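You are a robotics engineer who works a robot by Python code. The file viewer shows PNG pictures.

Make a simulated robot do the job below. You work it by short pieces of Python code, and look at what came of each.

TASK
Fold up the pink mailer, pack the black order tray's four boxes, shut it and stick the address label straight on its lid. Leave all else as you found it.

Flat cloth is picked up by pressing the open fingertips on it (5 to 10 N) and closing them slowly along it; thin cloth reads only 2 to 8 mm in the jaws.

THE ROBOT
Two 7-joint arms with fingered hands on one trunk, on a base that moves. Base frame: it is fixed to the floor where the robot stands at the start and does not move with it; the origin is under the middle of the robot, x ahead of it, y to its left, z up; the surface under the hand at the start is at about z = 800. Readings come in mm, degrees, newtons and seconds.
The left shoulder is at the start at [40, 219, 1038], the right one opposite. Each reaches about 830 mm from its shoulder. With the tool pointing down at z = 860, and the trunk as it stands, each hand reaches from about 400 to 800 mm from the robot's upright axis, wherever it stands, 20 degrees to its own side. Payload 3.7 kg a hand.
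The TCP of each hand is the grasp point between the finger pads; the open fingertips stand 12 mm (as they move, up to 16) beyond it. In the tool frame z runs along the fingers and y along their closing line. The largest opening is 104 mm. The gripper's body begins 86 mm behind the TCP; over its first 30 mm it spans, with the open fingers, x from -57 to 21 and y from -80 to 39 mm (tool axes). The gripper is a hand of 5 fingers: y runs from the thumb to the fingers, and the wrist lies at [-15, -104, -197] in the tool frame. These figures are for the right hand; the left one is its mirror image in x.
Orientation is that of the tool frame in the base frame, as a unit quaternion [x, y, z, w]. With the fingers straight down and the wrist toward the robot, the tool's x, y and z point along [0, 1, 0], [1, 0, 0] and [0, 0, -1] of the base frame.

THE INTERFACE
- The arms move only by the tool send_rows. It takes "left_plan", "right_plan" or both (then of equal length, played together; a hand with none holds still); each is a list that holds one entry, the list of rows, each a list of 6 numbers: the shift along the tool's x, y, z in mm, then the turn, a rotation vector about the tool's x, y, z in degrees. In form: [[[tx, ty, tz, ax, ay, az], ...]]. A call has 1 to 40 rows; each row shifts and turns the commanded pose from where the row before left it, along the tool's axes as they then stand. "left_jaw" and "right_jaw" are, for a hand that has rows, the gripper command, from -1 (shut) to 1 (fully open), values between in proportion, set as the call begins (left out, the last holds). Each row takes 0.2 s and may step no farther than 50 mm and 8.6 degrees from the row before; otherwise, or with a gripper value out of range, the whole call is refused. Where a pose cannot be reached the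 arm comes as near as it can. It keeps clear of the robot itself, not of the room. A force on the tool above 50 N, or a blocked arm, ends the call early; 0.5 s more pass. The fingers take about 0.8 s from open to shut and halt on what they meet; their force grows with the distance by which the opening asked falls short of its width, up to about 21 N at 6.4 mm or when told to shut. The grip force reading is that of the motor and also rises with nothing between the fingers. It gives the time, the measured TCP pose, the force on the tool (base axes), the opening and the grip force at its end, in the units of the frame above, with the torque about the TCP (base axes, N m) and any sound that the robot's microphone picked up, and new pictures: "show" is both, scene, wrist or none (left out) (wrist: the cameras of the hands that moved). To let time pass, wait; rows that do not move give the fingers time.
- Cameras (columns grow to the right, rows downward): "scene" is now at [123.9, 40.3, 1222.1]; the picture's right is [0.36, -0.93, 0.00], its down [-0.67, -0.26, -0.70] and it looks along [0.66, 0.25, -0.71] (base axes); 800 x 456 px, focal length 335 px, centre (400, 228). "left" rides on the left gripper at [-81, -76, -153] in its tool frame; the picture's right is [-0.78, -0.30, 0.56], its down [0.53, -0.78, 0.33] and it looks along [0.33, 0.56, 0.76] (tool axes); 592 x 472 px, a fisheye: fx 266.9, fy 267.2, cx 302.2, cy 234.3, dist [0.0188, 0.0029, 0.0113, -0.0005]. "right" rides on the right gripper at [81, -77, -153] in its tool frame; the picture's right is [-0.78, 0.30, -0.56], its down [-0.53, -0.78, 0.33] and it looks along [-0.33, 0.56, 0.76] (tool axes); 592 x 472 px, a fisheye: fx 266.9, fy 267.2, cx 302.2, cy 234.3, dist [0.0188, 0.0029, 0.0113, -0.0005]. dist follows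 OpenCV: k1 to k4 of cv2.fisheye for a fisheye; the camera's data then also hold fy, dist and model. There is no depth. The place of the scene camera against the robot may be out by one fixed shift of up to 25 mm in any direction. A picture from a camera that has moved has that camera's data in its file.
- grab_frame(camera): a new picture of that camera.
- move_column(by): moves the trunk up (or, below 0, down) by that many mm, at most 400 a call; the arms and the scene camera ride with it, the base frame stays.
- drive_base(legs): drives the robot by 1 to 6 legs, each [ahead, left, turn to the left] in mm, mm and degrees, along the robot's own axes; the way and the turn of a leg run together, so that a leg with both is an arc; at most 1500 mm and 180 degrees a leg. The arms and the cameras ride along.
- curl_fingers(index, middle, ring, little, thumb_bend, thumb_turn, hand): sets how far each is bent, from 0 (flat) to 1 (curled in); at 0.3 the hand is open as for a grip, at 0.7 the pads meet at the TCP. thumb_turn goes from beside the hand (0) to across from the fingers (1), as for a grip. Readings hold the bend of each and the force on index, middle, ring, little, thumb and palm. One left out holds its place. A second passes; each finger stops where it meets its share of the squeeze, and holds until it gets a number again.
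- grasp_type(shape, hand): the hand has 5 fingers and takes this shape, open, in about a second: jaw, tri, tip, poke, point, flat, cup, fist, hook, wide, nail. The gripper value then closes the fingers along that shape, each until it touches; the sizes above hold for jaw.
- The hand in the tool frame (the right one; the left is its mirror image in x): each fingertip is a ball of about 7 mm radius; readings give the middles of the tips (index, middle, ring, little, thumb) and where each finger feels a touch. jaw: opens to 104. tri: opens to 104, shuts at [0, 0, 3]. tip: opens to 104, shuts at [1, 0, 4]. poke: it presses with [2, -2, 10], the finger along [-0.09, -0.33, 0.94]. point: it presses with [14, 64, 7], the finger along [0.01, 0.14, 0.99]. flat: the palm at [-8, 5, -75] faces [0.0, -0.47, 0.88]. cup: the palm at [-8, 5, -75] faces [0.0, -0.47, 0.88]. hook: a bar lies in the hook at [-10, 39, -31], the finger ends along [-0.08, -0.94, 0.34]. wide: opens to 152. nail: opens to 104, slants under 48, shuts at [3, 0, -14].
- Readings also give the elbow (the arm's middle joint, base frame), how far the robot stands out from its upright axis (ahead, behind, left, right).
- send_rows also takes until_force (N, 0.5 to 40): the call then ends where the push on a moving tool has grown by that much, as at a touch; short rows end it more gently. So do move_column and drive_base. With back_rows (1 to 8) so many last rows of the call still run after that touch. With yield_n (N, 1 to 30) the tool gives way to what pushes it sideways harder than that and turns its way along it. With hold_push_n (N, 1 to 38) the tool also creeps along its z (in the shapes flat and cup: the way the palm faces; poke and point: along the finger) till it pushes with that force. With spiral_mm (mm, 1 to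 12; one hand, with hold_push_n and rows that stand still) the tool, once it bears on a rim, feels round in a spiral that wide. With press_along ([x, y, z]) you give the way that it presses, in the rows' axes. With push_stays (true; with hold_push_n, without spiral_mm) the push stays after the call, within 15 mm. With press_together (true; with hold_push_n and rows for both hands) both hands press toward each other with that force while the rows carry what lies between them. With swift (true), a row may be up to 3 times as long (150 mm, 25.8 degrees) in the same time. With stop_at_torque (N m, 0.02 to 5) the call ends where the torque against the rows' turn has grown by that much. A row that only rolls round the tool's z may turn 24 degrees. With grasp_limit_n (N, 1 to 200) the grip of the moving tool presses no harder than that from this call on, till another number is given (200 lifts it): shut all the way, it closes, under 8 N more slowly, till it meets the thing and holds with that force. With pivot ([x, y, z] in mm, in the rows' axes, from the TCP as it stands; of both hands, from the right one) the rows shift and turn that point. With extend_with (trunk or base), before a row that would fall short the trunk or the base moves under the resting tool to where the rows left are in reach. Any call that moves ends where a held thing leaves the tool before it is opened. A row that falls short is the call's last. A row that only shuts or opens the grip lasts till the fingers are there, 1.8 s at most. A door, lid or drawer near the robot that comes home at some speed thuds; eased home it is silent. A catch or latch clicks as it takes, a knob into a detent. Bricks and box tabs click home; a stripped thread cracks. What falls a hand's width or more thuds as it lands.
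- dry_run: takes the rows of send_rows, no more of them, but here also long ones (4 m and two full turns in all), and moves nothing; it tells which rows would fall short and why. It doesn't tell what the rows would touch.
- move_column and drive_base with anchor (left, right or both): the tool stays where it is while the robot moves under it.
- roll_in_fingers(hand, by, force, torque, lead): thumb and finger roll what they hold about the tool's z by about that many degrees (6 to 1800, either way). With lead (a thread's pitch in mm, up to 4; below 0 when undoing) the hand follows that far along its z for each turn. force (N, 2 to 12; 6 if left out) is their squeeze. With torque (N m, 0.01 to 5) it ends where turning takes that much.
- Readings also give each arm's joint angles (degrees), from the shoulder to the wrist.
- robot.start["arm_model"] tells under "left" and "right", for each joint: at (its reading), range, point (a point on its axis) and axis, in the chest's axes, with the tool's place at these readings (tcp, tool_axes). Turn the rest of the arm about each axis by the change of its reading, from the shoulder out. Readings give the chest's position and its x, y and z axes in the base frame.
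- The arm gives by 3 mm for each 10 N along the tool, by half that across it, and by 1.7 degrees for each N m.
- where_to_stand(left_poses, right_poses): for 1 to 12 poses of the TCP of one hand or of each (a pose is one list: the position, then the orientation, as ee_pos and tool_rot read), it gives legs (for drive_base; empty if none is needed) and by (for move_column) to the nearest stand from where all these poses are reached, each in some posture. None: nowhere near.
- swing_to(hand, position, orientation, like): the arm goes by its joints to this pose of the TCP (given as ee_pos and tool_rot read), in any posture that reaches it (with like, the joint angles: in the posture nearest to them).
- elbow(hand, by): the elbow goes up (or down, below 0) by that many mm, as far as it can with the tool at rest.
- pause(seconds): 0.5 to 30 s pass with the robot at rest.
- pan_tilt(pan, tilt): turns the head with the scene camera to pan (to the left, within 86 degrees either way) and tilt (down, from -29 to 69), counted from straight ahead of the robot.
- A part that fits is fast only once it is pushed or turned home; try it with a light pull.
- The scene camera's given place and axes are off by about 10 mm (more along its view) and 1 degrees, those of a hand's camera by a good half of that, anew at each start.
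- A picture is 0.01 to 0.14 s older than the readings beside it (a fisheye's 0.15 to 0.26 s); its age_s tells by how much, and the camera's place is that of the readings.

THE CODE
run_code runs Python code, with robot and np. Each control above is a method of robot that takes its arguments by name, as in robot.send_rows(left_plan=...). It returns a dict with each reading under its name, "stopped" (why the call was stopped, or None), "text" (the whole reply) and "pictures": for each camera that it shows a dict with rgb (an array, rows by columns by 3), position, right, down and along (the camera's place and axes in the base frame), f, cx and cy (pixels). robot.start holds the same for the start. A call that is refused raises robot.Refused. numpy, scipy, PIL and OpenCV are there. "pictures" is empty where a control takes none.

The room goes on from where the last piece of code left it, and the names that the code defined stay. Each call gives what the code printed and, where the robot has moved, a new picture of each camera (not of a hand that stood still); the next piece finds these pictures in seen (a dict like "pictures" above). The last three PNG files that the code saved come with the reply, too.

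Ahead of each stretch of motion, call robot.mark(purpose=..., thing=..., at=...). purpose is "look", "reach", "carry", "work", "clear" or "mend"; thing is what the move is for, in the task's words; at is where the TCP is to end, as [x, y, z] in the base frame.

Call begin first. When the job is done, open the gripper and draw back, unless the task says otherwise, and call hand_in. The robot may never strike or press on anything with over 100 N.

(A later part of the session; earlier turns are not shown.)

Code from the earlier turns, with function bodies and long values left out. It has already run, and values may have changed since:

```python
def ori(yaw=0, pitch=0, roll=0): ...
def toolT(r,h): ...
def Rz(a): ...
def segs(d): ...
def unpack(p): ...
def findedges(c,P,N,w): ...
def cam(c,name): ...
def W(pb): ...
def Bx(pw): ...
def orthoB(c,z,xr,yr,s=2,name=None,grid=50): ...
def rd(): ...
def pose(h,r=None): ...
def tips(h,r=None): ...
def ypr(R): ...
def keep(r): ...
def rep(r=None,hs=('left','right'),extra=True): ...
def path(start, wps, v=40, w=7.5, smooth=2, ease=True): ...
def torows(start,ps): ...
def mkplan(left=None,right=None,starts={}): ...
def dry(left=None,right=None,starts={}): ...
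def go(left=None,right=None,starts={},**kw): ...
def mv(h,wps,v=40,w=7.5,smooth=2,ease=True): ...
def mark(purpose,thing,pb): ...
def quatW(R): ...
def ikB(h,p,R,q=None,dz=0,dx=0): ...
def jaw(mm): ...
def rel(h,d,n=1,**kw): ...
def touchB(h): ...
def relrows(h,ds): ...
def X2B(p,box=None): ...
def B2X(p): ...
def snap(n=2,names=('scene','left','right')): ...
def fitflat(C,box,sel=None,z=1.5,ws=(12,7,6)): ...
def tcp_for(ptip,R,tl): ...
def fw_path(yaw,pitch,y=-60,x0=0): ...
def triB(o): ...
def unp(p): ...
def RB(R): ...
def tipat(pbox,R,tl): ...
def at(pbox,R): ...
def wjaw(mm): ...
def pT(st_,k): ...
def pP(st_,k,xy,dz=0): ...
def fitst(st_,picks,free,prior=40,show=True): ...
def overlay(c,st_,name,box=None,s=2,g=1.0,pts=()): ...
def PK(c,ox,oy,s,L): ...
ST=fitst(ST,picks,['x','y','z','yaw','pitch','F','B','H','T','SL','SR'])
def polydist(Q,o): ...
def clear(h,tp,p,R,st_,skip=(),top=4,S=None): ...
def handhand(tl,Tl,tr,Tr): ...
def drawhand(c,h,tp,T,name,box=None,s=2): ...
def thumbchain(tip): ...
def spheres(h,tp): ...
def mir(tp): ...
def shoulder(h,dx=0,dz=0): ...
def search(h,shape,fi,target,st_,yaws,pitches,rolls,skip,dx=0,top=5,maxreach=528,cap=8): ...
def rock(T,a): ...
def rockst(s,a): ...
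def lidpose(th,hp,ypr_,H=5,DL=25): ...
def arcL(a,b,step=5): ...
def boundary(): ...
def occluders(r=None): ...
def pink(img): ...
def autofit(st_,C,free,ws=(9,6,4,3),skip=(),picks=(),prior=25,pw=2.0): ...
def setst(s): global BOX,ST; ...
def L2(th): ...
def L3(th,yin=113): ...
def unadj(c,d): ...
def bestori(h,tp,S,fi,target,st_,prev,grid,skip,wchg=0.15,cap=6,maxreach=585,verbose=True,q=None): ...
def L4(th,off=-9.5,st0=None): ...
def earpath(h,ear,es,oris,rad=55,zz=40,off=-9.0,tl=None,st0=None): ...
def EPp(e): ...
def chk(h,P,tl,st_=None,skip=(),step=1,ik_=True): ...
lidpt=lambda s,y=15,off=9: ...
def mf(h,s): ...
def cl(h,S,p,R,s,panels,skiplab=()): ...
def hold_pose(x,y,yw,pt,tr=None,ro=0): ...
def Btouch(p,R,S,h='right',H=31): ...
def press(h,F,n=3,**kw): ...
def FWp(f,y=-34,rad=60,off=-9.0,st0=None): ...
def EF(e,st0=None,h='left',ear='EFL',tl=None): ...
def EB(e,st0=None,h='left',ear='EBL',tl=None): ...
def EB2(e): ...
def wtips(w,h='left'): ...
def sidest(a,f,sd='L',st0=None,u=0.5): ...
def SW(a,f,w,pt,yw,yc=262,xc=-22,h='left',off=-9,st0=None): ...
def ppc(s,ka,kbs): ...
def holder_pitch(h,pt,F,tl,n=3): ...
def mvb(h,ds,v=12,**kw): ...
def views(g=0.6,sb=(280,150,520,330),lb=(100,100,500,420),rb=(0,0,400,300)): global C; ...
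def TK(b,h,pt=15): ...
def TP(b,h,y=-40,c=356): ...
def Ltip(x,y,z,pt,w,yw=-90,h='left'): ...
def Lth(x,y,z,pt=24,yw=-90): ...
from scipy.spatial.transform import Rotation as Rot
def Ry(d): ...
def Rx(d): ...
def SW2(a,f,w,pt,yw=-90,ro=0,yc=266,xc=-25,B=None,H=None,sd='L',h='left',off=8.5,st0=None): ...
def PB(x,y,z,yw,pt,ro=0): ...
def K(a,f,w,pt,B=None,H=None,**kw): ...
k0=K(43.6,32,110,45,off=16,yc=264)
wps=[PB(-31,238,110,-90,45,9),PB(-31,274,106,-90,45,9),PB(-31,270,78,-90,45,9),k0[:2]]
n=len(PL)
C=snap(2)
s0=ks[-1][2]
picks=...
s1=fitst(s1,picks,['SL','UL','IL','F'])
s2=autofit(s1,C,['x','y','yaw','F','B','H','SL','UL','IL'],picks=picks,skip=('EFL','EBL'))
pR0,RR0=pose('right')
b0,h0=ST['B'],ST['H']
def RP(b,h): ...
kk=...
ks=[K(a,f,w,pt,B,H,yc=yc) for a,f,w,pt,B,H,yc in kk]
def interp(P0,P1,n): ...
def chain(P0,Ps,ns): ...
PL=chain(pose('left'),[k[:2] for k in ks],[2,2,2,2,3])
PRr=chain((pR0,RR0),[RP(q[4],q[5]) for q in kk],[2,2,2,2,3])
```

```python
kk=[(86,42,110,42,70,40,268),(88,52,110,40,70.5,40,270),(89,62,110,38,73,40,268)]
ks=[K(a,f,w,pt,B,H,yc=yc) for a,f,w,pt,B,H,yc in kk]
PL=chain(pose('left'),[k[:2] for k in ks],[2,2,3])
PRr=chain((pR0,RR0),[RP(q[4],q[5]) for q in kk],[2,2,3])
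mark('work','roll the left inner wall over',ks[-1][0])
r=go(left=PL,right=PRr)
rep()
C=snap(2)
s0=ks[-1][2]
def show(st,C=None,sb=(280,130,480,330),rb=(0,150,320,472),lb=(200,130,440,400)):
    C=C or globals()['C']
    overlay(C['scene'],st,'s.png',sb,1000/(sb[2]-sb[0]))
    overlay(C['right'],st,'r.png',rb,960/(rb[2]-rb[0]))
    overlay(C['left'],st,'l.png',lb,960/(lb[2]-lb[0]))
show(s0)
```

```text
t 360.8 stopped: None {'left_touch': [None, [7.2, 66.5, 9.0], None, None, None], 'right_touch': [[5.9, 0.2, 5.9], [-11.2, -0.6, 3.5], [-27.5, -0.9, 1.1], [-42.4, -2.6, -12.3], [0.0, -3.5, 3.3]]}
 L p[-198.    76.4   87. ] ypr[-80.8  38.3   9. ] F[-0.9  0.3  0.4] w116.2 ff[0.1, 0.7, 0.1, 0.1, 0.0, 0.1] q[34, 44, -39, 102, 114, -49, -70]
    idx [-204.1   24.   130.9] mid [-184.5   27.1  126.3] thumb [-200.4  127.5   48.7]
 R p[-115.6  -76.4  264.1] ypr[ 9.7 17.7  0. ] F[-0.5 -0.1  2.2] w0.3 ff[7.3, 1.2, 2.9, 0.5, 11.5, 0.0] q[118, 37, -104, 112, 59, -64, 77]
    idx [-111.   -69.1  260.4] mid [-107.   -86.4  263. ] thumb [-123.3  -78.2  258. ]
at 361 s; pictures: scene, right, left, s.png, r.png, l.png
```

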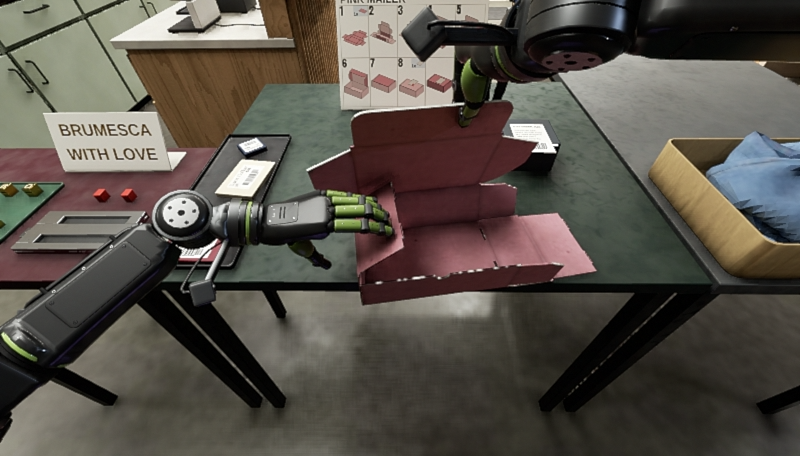

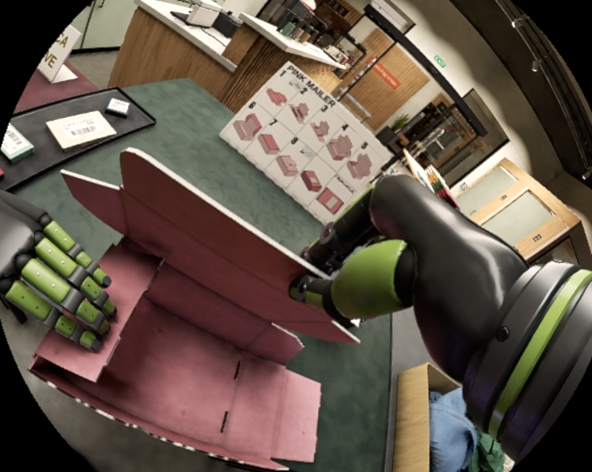

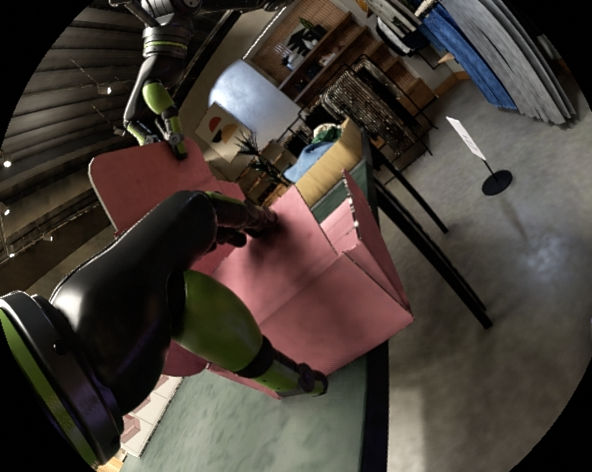

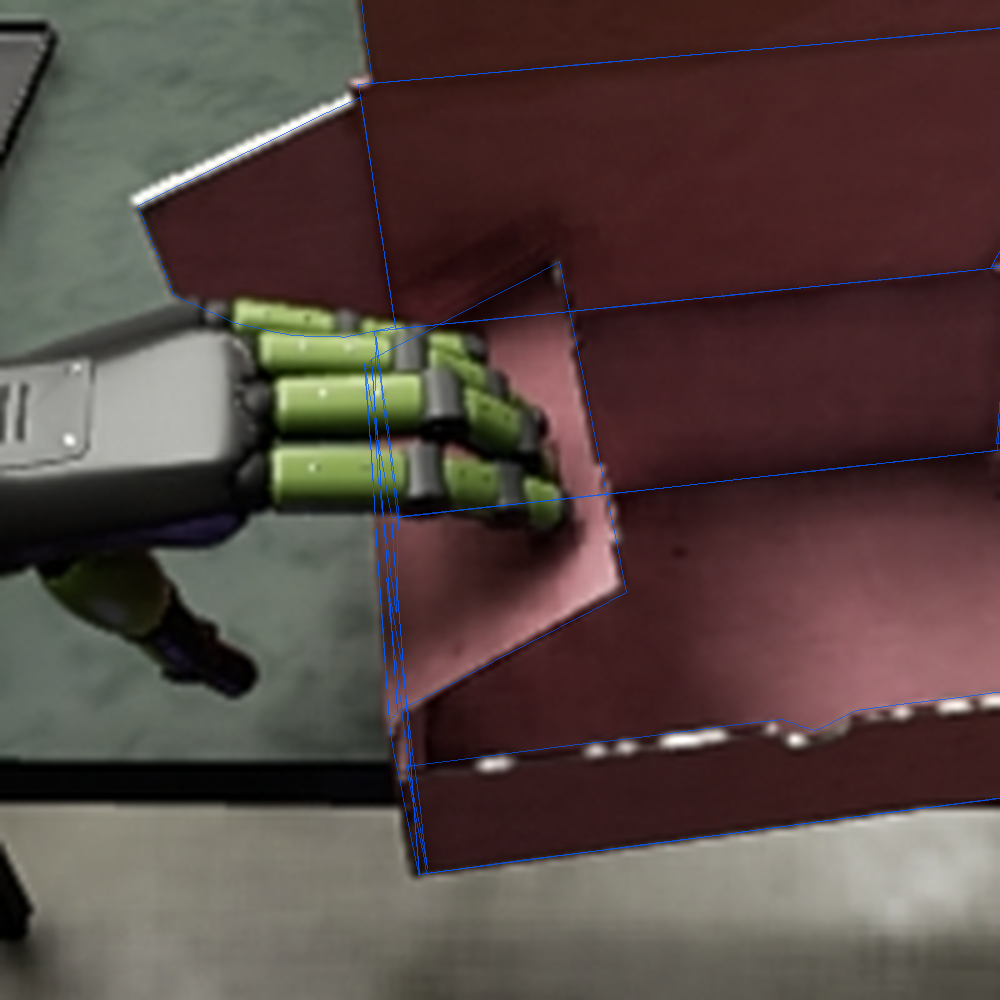

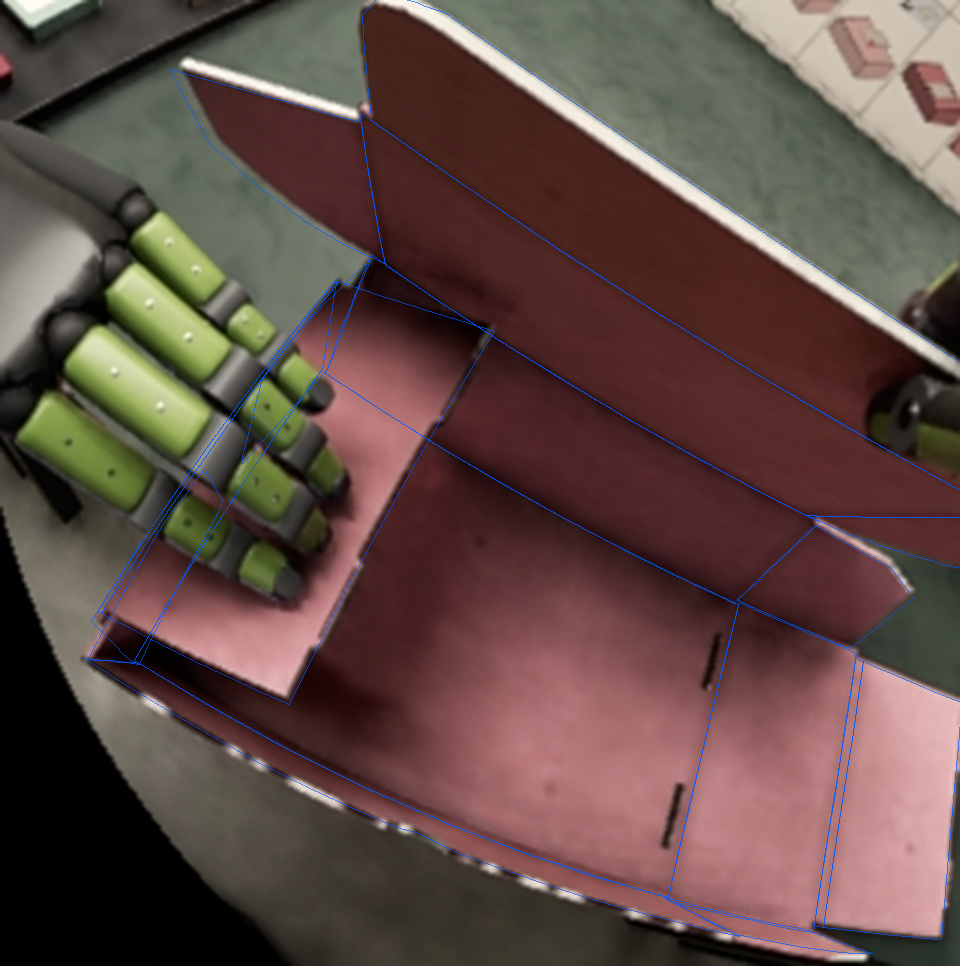

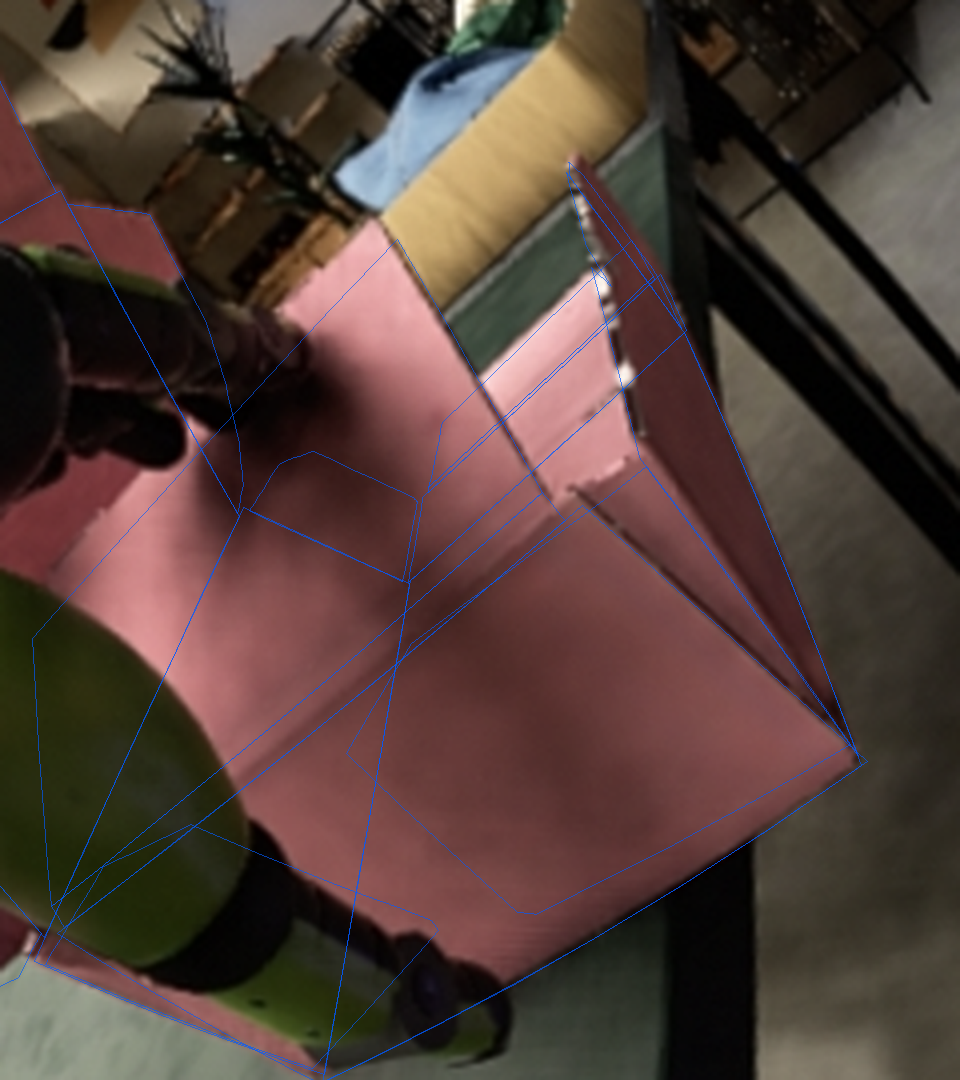

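```python
kk=[(90,70,112,36,75.5,40,266),(90,78,112,34,79,40,264),(90,85,112,32,82.5,40,263)]
ks=[K(a,f,w,pt,B,H,yc=yc,xc=-29,ro=10) for a,f,w,pt,B,H,yc in kk]
for k in ks: print(np.round(B2X(k[0])), clear('left',k[3],k[0],k[1],k[2],top=3))
PL=chain(pose('left'),[k[:2] for k in ks],[2,2,3])
PRr=chain(pose('right'),[RP(q[4],q[5]) for q in kk],[2,2,3])
mark('work','roll the left inner wall over',ks[-1][0])
r=go(left=PL,right=PRr)
rep()
C=snap(2)
s0=ks[-1][2]
s2=autofit(s0,C,['x','y','yaw','F','B','H','SL','UL'],skip=('EFL','EBL'))
show(s2)
```

```text
Traceback (most recent call last):
  File "code144", line 4, in <module>
    for k in ks: print(np.round(B2X(k[0])), clear('left',k[3],k[0],k[1],k[2],top=3))
                                            ~~~~~^^^^^^^^^^^^^^^^^^^^^^^^^^^^^^^^^^
  File "code44", line 32, in clear
    S,lab=S or spheres(h,tp); P=S[:,:3]@R.T+p; out=[]
               ~~~~~~~^^^^^^
  File "code45", line 14, in spheres
    J=chain(MCP[i],FL[i],tp[i]); cap(J[0],J[1],10,9,5,nm+'1'); cap(J[1],J[2],9,8,3,nm+'2'); cap(J[2],J[3],8,7,3,nm+'3')
  File "code142", line 21, in chain
    for P,n in zip(Ps,ns):
               ~~~^^^^^^^
TypeError: 'numpy.float64' object is not iterable
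at 361 s; pictures: none, as the robot has not moved
```

```python
import linecache
def seq(P0,Ps,ns):
    out=[]
    for P,n in zip(Ps,ns):
        out+=interp(P0,P,n); P0=P
    return out
def chain(m,L,tip,fr=(0.5,0.3,0.2),cpl=0.75):
    d=np.array(tip)-m; best=None; ls=np.array(fr)*L
    b=np.radians(np.linspace(0,115,47)); a=np.stack([0*b,-b,-b*(1+cpl)],1)
    e=np.stack([(ls*np.sin(a)).sum(1),(ls*np.cos(a)).sum(1)],1); i=np.argmin(abs(np.hypot(*e.T)-np.hypot(d[1],d[2])))
    a=a[i]+np.arctan2(d[1],d[2])-np.arctan2(*e[i]); J=[m]
    for l,t in zip(ls,a): J.append(J[-1]+[d[0]*l/L,l*np.sin(t),l*np.cos(t)])
    J[-1]=np.array(tip,float); return J
kk=[(90,70,112,36,75.5,40,266),(90,78,112,34,79,40,264),(90,85,112,32,82.5,40,263)]
ks=[K(a,f,w,pt,B,H,yc=yc,xc=-29,ro=10) for a,f,w,pt,B,H,yc in kk]
cl_=[clear('left',k[3],k[0],k[1],k[2],top=3) for k in ks]
for k,c in zip(ks,cl_): print(np.round(B2X(k[0])), c)
assert cl_[-1][1][0]>2
PL=seq(pose('left'),[k[:2] for k in ks],[2,2,3])
PRr=seq(pose('right'),[RP(q[4],q[5]) for q in kk],[2,2,3])
mark('work','roll the left inner wall over',ks[-1][0])
r=go(left=PL,right=PRr)
rep()
C=snap(2)
s0=ks[-1][2]
s2=autofit(s0,C,['x','y','yaw','F','B','H','SL','UL'],skip=('EFL','EBL'))
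show(s2)
```

```text
[-33. 122.  78.] [(-0.1, 'IL', 'i3'), (28.6, 'DL', 'palm'), (33.7, 'table', 't3')]
[-34. 121.  72.] [(-0.1, 'IL', 'i3'), (19.8, 'DL', 'palm'), (29.5, 'table', 't3')]
[-34. 121.  67.] [(-0.1, 'IL', 'i3'), (11.2, 'DL', 'palm'), (26.5, 'table', 't3')]
t 362.7 stopped: None {'left_touch': [[-6.8, 61.4, 5.3], None, None, None, None], 'right_touch': [[7.2, 0.1, 4.6], [-11.4, -1.3, 2.7], [-27.1, -1.7, 0.8], [-41.8, -2.6, -12.1], [-0.5, -2.7, 3.7]]}
 L p[-197.5   71.8   66.9] ypr[-81.   31.7   9.7] F[-0.  -0.4  2.4] w112.4 ff[1.9, 0.2, 0.0, 0.1, 0.0, 0.0] q[37, 44, -44, 103, 105, -48, -63]
    idx [-200.2   16.6   98.7] mid [-183.9   19.4   99.2] thumb [-200.9  126.9   34.7]
 R p[-156.3  -79.5  255.2] ypr[ 9.8 27.3  0. ] F[-1.7 -0.2  1.4] w0.3 ff[7.9, 1.2, 2.4, 0.8, 12.1, 0.0] q[116, 42, -105, 129, 41, -71, 91]
    idx [-151.1  -72.   252.5] mid [-147.6  -89.5  255.2] thumb [-162.9  -81.1  247.8]
{'x': (-143.1, 1.9), 'y': (-40.7, 0.7), 'yaw': (7.9, 0.4), 'F': (81.3, 1.6), 'B': (81.4, 1.0), 'H': (43.5, 1.7), 'SL': (104.8, 6.4), 'UL': (24.7, 7.1)} [45, 22, 49] med 0.42
at 363 s; pictures: scene, right, left, s.png, r.png, l.png
```

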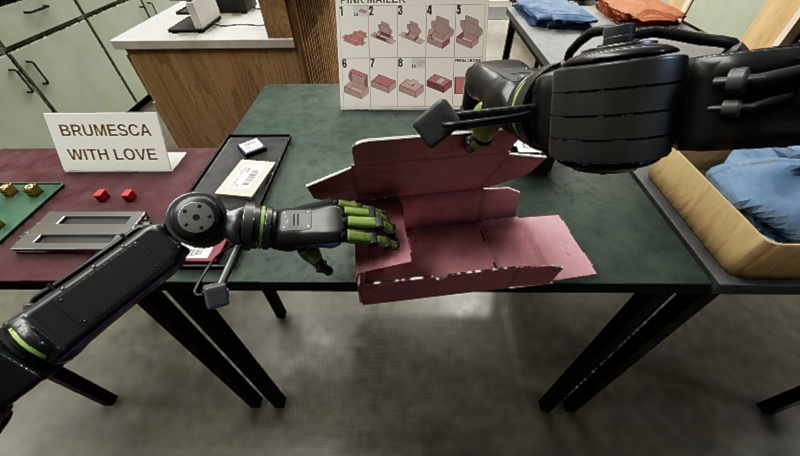

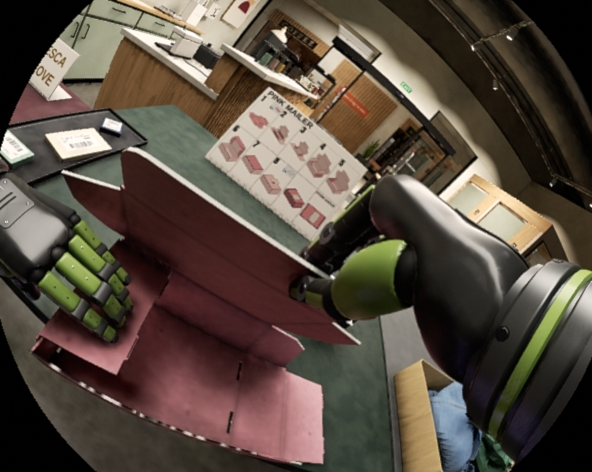

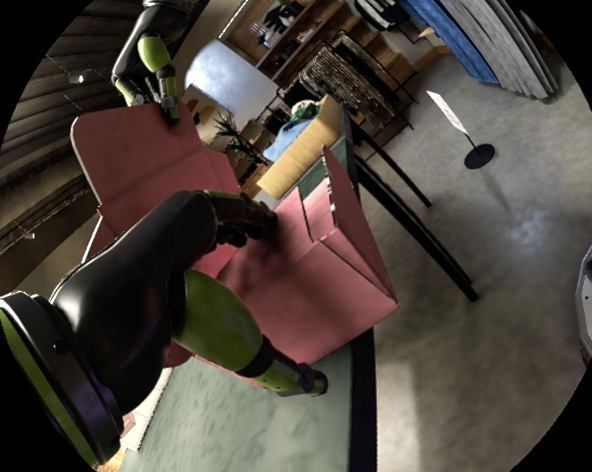

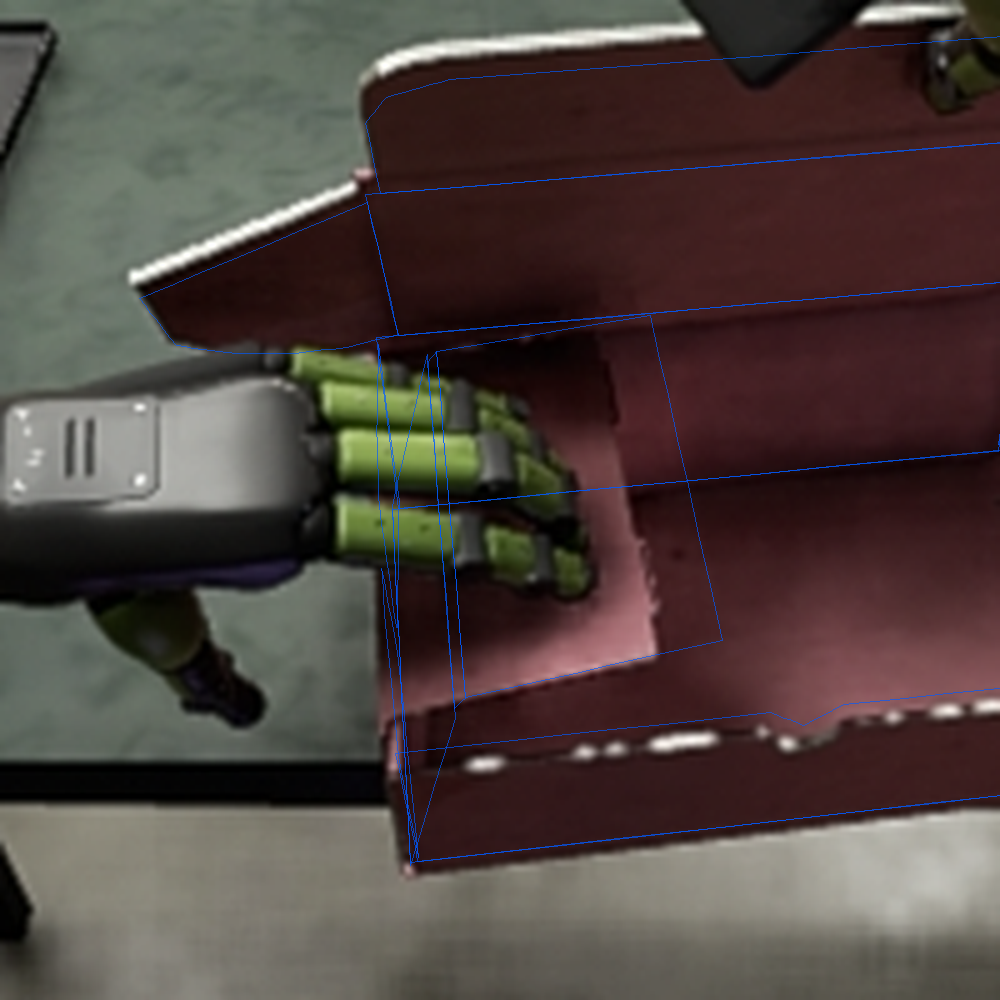

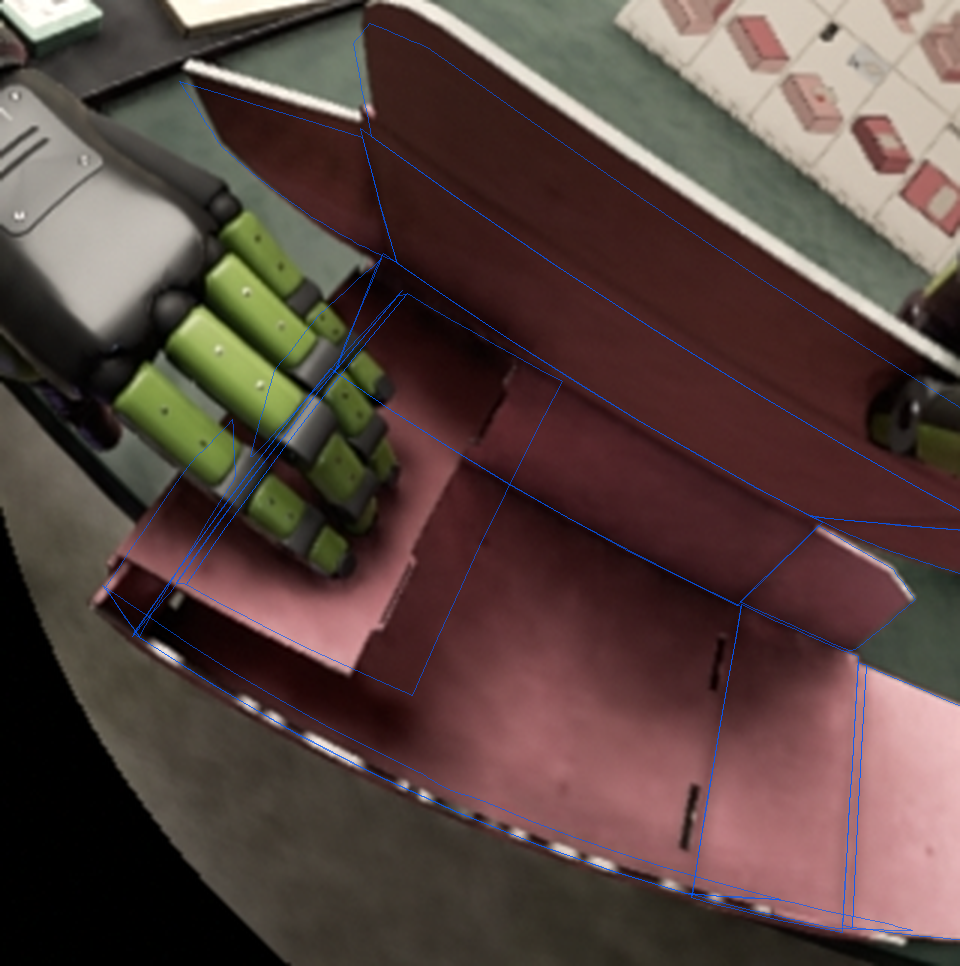

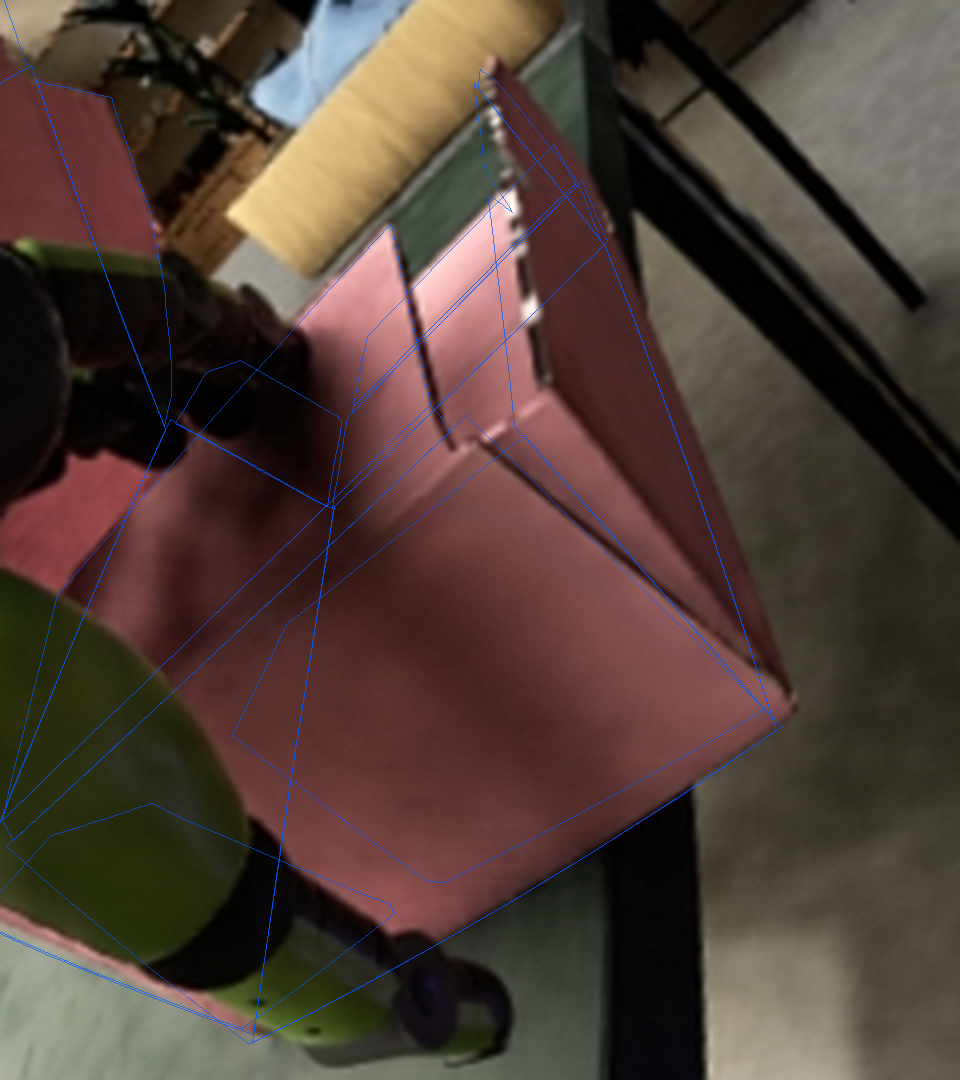

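```python
picks=PK(C['scene'],280,130,5,[('IL',(74.5,286.4),(598,330)),('IL',(-74.5,286.4),(658,656)),('SL',(-81.3,203.3),(381,722)),('F',(-158.8,121),(394,770)),('F',(-80,121),(410,872)),('H',(313.3,113),(366,176))])
picks+=PK(C['right'],0,150,3,[('IL',(74.5,286.4),(516,368)),('IL',(-74.5,286.4),(350,674)),('SL',(-81.3,203.3),(110,562)),('F',(-158.8,121),(94,604)),('B',(80,-121),(741,605)),('B',(159.3,-121),(817,527)),('H',(313.3,113),(366,112))])
picks+=PK(C['scene'],0,0,1,[('IR',(-74.5,-286.4),(597,274)),('IR',(74.5,-286.4),(558,215))])
s1=fitst(s0,picks,['x','y','yaw','SL','UL','F','B','H'])
s1['UL']=s1['IL']=(s1['UL']+s1['IL'])/2
show(s1)
print([np.round(B2X(t)) for t in tips('left')])
```

```text
{'x': -145.5, 'y': -40.4, 'yaw': 8.3, 'SL': 90.2, 'UL': 43.3, 'F': 79.2, 'B': 82.9, 'H': 39.1} res [0.7 0.9 1.8 0.6 1.7 1.1 1.4 0.3 0.9 1.2 1.9 1.  0.2 0.9 0.8]
[array([-45.,  66.,  99.]), array([-28.,  67.,  99.]), array([-13.,  67., 107.]), array([  1.,  79., 124.]), array([-28., 175.,  35.])]
at 363 s; pictures: s.png, r.png, l.png
```

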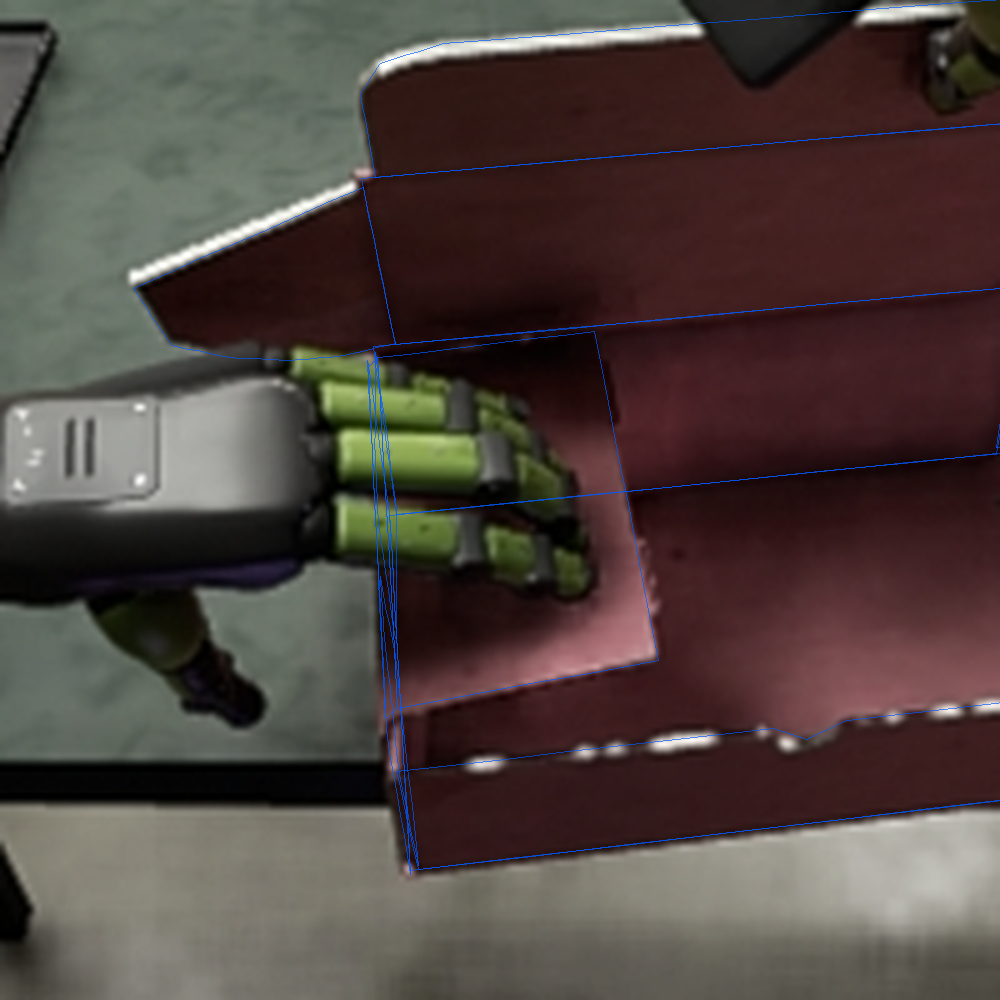

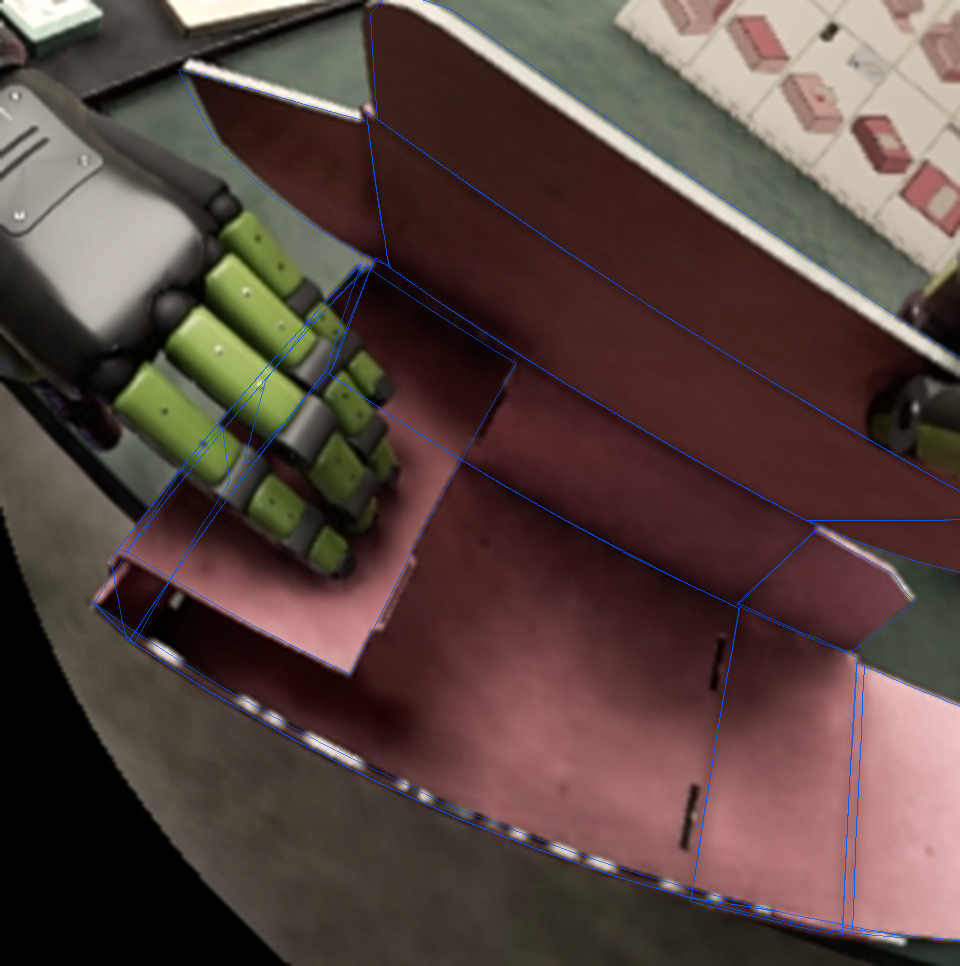

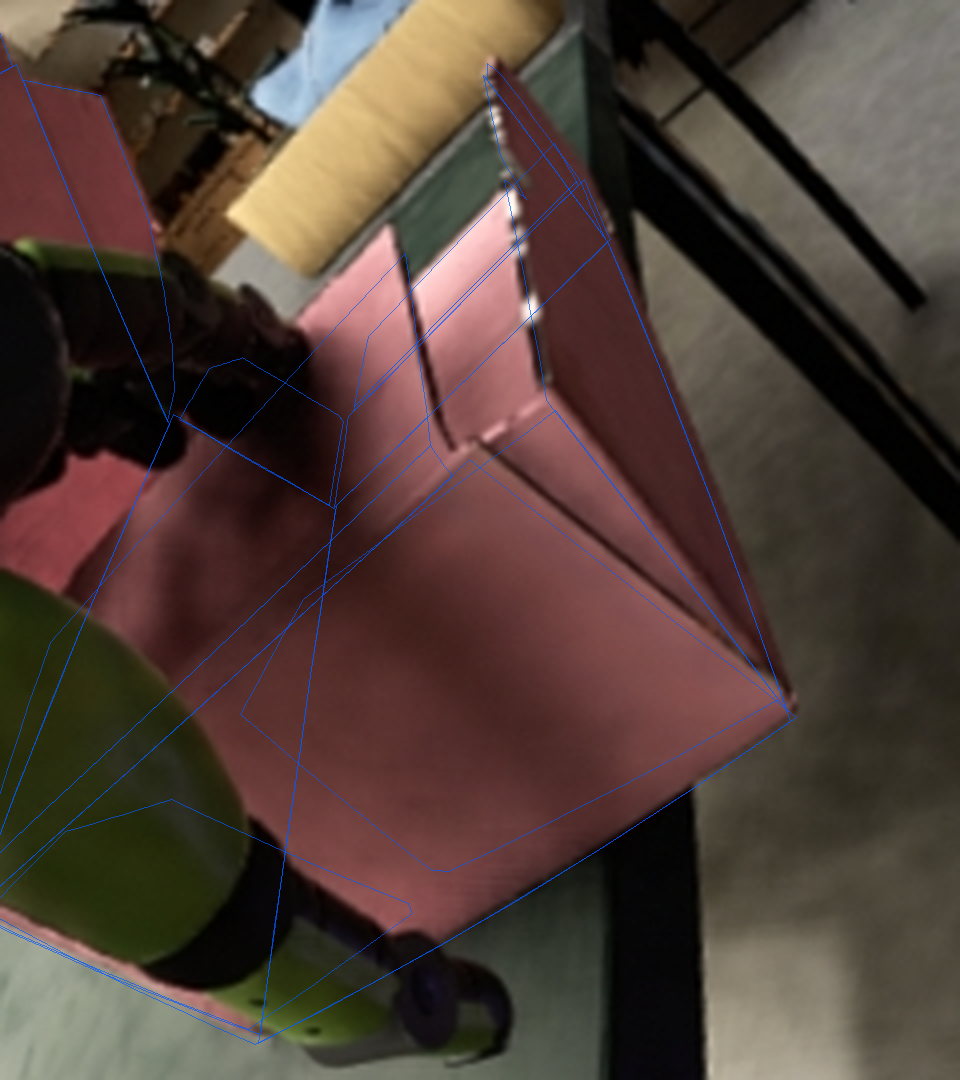

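```python
s1['EFL']=s1['EBL']=88
setst(s1)
from scipy.optimize import brentq
def Kw(f,pt,gap=1.0,yc=261,a=90,**kw):
    def g(w):
        p,R,s,tl=K(a,f,w,pt,yc=yc,xc=-29,ro=10,**kw)
        return B2X(p+R@tl[4])[1]-(123.5+1.5+7.5+gap)
    w=brentq(g,-20,150)
    return w,K(a,f,w,pt,yc=yc,xc=-29,ro=10,**kw)
for f,pt in [(88,31),(95,28),(105,24),(115,20),(125,16),(140,10),(155,5),(168,2),(178,0)]:
    w,k=Kw(f,pt)
    print(f,round(w,1),np.round(B2X(k[0])),[np.round(B2X(k[0]+k[1]@t)).tolist() for t in k[3][[0,4]]],clear('left',k[3],k[0],k[1],k[2],top=5))
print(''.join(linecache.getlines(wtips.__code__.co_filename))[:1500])
print(np.array(rd()['left_fingertips']))
```

```text
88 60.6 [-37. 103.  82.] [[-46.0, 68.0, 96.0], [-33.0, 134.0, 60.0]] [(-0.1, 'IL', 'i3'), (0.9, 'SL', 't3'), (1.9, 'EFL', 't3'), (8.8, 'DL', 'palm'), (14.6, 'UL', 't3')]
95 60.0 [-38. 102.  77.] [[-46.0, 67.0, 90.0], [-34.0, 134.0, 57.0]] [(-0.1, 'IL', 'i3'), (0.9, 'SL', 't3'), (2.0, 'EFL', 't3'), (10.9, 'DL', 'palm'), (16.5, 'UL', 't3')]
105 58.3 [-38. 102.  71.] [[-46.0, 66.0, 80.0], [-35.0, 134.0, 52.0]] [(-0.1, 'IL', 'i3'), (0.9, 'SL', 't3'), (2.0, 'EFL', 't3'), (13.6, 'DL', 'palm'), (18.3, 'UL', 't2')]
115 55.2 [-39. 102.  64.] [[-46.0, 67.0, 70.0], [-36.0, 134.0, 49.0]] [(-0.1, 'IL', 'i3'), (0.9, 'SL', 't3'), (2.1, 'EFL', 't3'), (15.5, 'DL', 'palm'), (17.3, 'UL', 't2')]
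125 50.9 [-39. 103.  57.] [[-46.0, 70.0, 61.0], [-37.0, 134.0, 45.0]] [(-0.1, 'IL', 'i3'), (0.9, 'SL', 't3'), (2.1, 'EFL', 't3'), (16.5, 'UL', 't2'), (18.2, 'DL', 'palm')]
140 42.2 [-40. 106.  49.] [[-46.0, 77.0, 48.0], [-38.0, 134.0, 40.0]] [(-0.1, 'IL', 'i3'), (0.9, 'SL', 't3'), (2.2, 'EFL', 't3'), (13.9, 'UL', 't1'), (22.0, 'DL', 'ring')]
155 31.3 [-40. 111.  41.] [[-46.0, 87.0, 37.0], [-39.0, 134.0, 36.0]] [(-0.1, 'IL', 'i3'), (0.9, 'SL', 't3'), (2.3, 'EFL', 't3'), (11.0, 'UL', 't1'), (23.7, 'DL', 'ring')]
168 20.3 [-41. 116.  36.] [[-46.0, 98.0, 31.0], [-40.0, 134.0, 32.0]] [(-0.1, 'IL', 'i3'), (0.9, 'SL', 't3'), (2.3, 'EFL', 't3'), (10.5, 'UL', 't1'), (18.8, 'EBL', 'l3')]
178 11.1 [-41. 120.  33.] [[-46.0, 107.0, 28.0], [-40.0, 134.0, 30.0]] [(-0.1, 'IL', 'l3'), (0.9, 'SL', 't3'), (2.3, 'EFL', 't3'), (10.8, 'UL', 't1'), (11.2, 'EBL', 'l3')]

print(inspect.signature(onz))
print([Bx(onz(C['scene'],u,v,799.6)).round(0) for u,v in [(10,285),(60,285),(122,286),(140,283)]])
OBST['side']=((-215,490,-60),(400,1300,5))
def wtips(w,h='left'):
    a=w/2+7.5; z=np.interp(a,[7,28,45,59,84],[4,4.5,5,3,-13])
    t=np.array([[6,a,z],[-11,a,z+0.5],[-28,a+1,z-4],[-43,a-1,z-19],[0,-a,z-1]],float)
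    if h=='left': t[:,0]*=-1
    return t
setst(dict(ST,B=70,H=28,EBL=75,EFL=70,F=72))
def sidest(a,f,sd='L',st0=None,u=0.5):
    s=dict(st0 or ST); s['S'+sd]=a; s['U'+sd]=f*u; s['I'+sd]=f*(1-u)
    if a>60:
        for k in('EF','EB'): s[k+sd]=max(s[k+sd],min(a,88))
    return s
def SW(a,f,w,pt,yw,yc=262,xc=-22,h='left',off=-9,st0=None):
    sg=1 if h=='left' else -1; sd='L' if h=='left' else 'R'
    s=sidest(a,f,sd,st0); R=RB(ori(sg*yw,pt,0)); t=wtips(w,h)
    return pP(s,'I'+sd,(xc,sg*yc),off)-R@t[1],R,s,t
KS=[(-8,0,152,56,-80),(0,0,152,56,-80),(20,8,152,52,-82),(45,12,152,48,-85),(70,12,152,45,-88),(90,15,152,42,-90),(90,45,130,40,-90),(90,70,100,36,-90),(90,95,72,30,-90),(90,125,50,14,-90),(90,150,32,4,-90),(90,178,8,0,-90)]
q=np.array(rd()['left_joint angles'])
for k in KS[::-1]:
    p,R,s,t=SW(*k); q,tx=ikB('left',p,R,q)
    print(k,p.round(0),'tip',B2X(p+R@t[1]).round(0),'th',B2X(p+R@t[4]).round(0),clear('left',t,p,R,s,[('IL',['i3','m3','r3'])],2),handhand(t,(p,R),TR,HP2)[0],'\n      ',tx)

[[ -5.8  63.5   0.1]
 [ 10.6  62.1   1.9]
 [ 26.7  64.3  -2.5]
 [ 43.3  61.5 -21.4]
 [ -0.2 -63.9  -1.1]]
at 363 s; pictures: none, as the robot has not moved
```

```python
w1,k1=Kw(105,24,gap=1.5)
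kmid=K(90,95,86,28,yc=261,xc=-29,ro=10)
mark('work','roll the left inner wall over',k1[0])
r=go(left=interp(pose('left'),kmid[:2],2),left_jaw=wjaw(86))
rep(hs=('left',))
r=go(left=interp(kmid[:2],k1[:2],2),left_jaw=wjaw(w1))
rep()
C=snap(2)
show(k1[2])
print([np.round(B2X(t)) for t in tips('left')])
```

```text
t 363.6 stopped: None {'left_touch': [[-6.4, 43.3, 11.3], None, None, None, None], 'right_touch': [[6.4, 0.4, 4.6], [-10.8, -0.9, 2.6], [-26.3, -2.0, 0.6], [-42.3, -2.4, -11.7], [0.0, -3.6, 2.9]]}
 L p[-198.5   65.7   71.1] ypr[-81.8  28.2  10.3] F[-0.8 -1.4  2.8] w89.0 ff[3.1, 0.0, 0.1, 0.1, 0.0, 0.0] q[42, 45, -48, 105, 101, -48, -57]
    idx [-200.8   21.    86.5] mid [-184.4   25.6   90.4] thumb [-198.7   95.5   49. ]
t 364.7 stopped: stopped in row 2 (left hand): the held thing left the tool; the commanded pose is now the measured one {'left_touch': [[-6.7, 41.9, 10.7], None, None, None, None], 'right_touch': [[7.2, -0.2, 4.7], [-9.8, -0.9, 3.4], [-27.1, -1.4, 0.8], [-41.5, -2.6, -11.3], [0.2, -2.8, 3.2]]}
 L p[-198.6   59.5   70.2] ypr[-81.6  25.1   9.7] F[-0.2  0.5  1.8] w87.8 ff[1.5, 0.0, 0.1, 0.0, 0.0, 0.0] q[45, 44, -50, 106, 96, -48, -51]
    idx [-198.7   16.3   82.8] mid [-184.4   20.8   86. ] thumb [-201.    97.5   47.1]
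 R p[-156.   -80.9  253.4] ypr[ 9.8 27.3  0. ] F[-0.3 -0.2  1.2] w0.3 ff[8.0, 1.2, 2.4, 0.7, 12.0, 0.1] q[116, 42, -105, 129, 41, -71, 91]
    idx [-150.8  -73.4  250.7] mid [-147.3  -90.8  253.4] thumb [-162.6  -82.4  246. ]
[array([-44.,  64.,  83.]), array([-30.,  66.,  86.]), array([-15.,  67.,  93.]), array([ -2.,  73., 107.]), array([-35., 144.,  47.])]
at 365 s; pictures: scene, left, s.png, r.png, l.png
```

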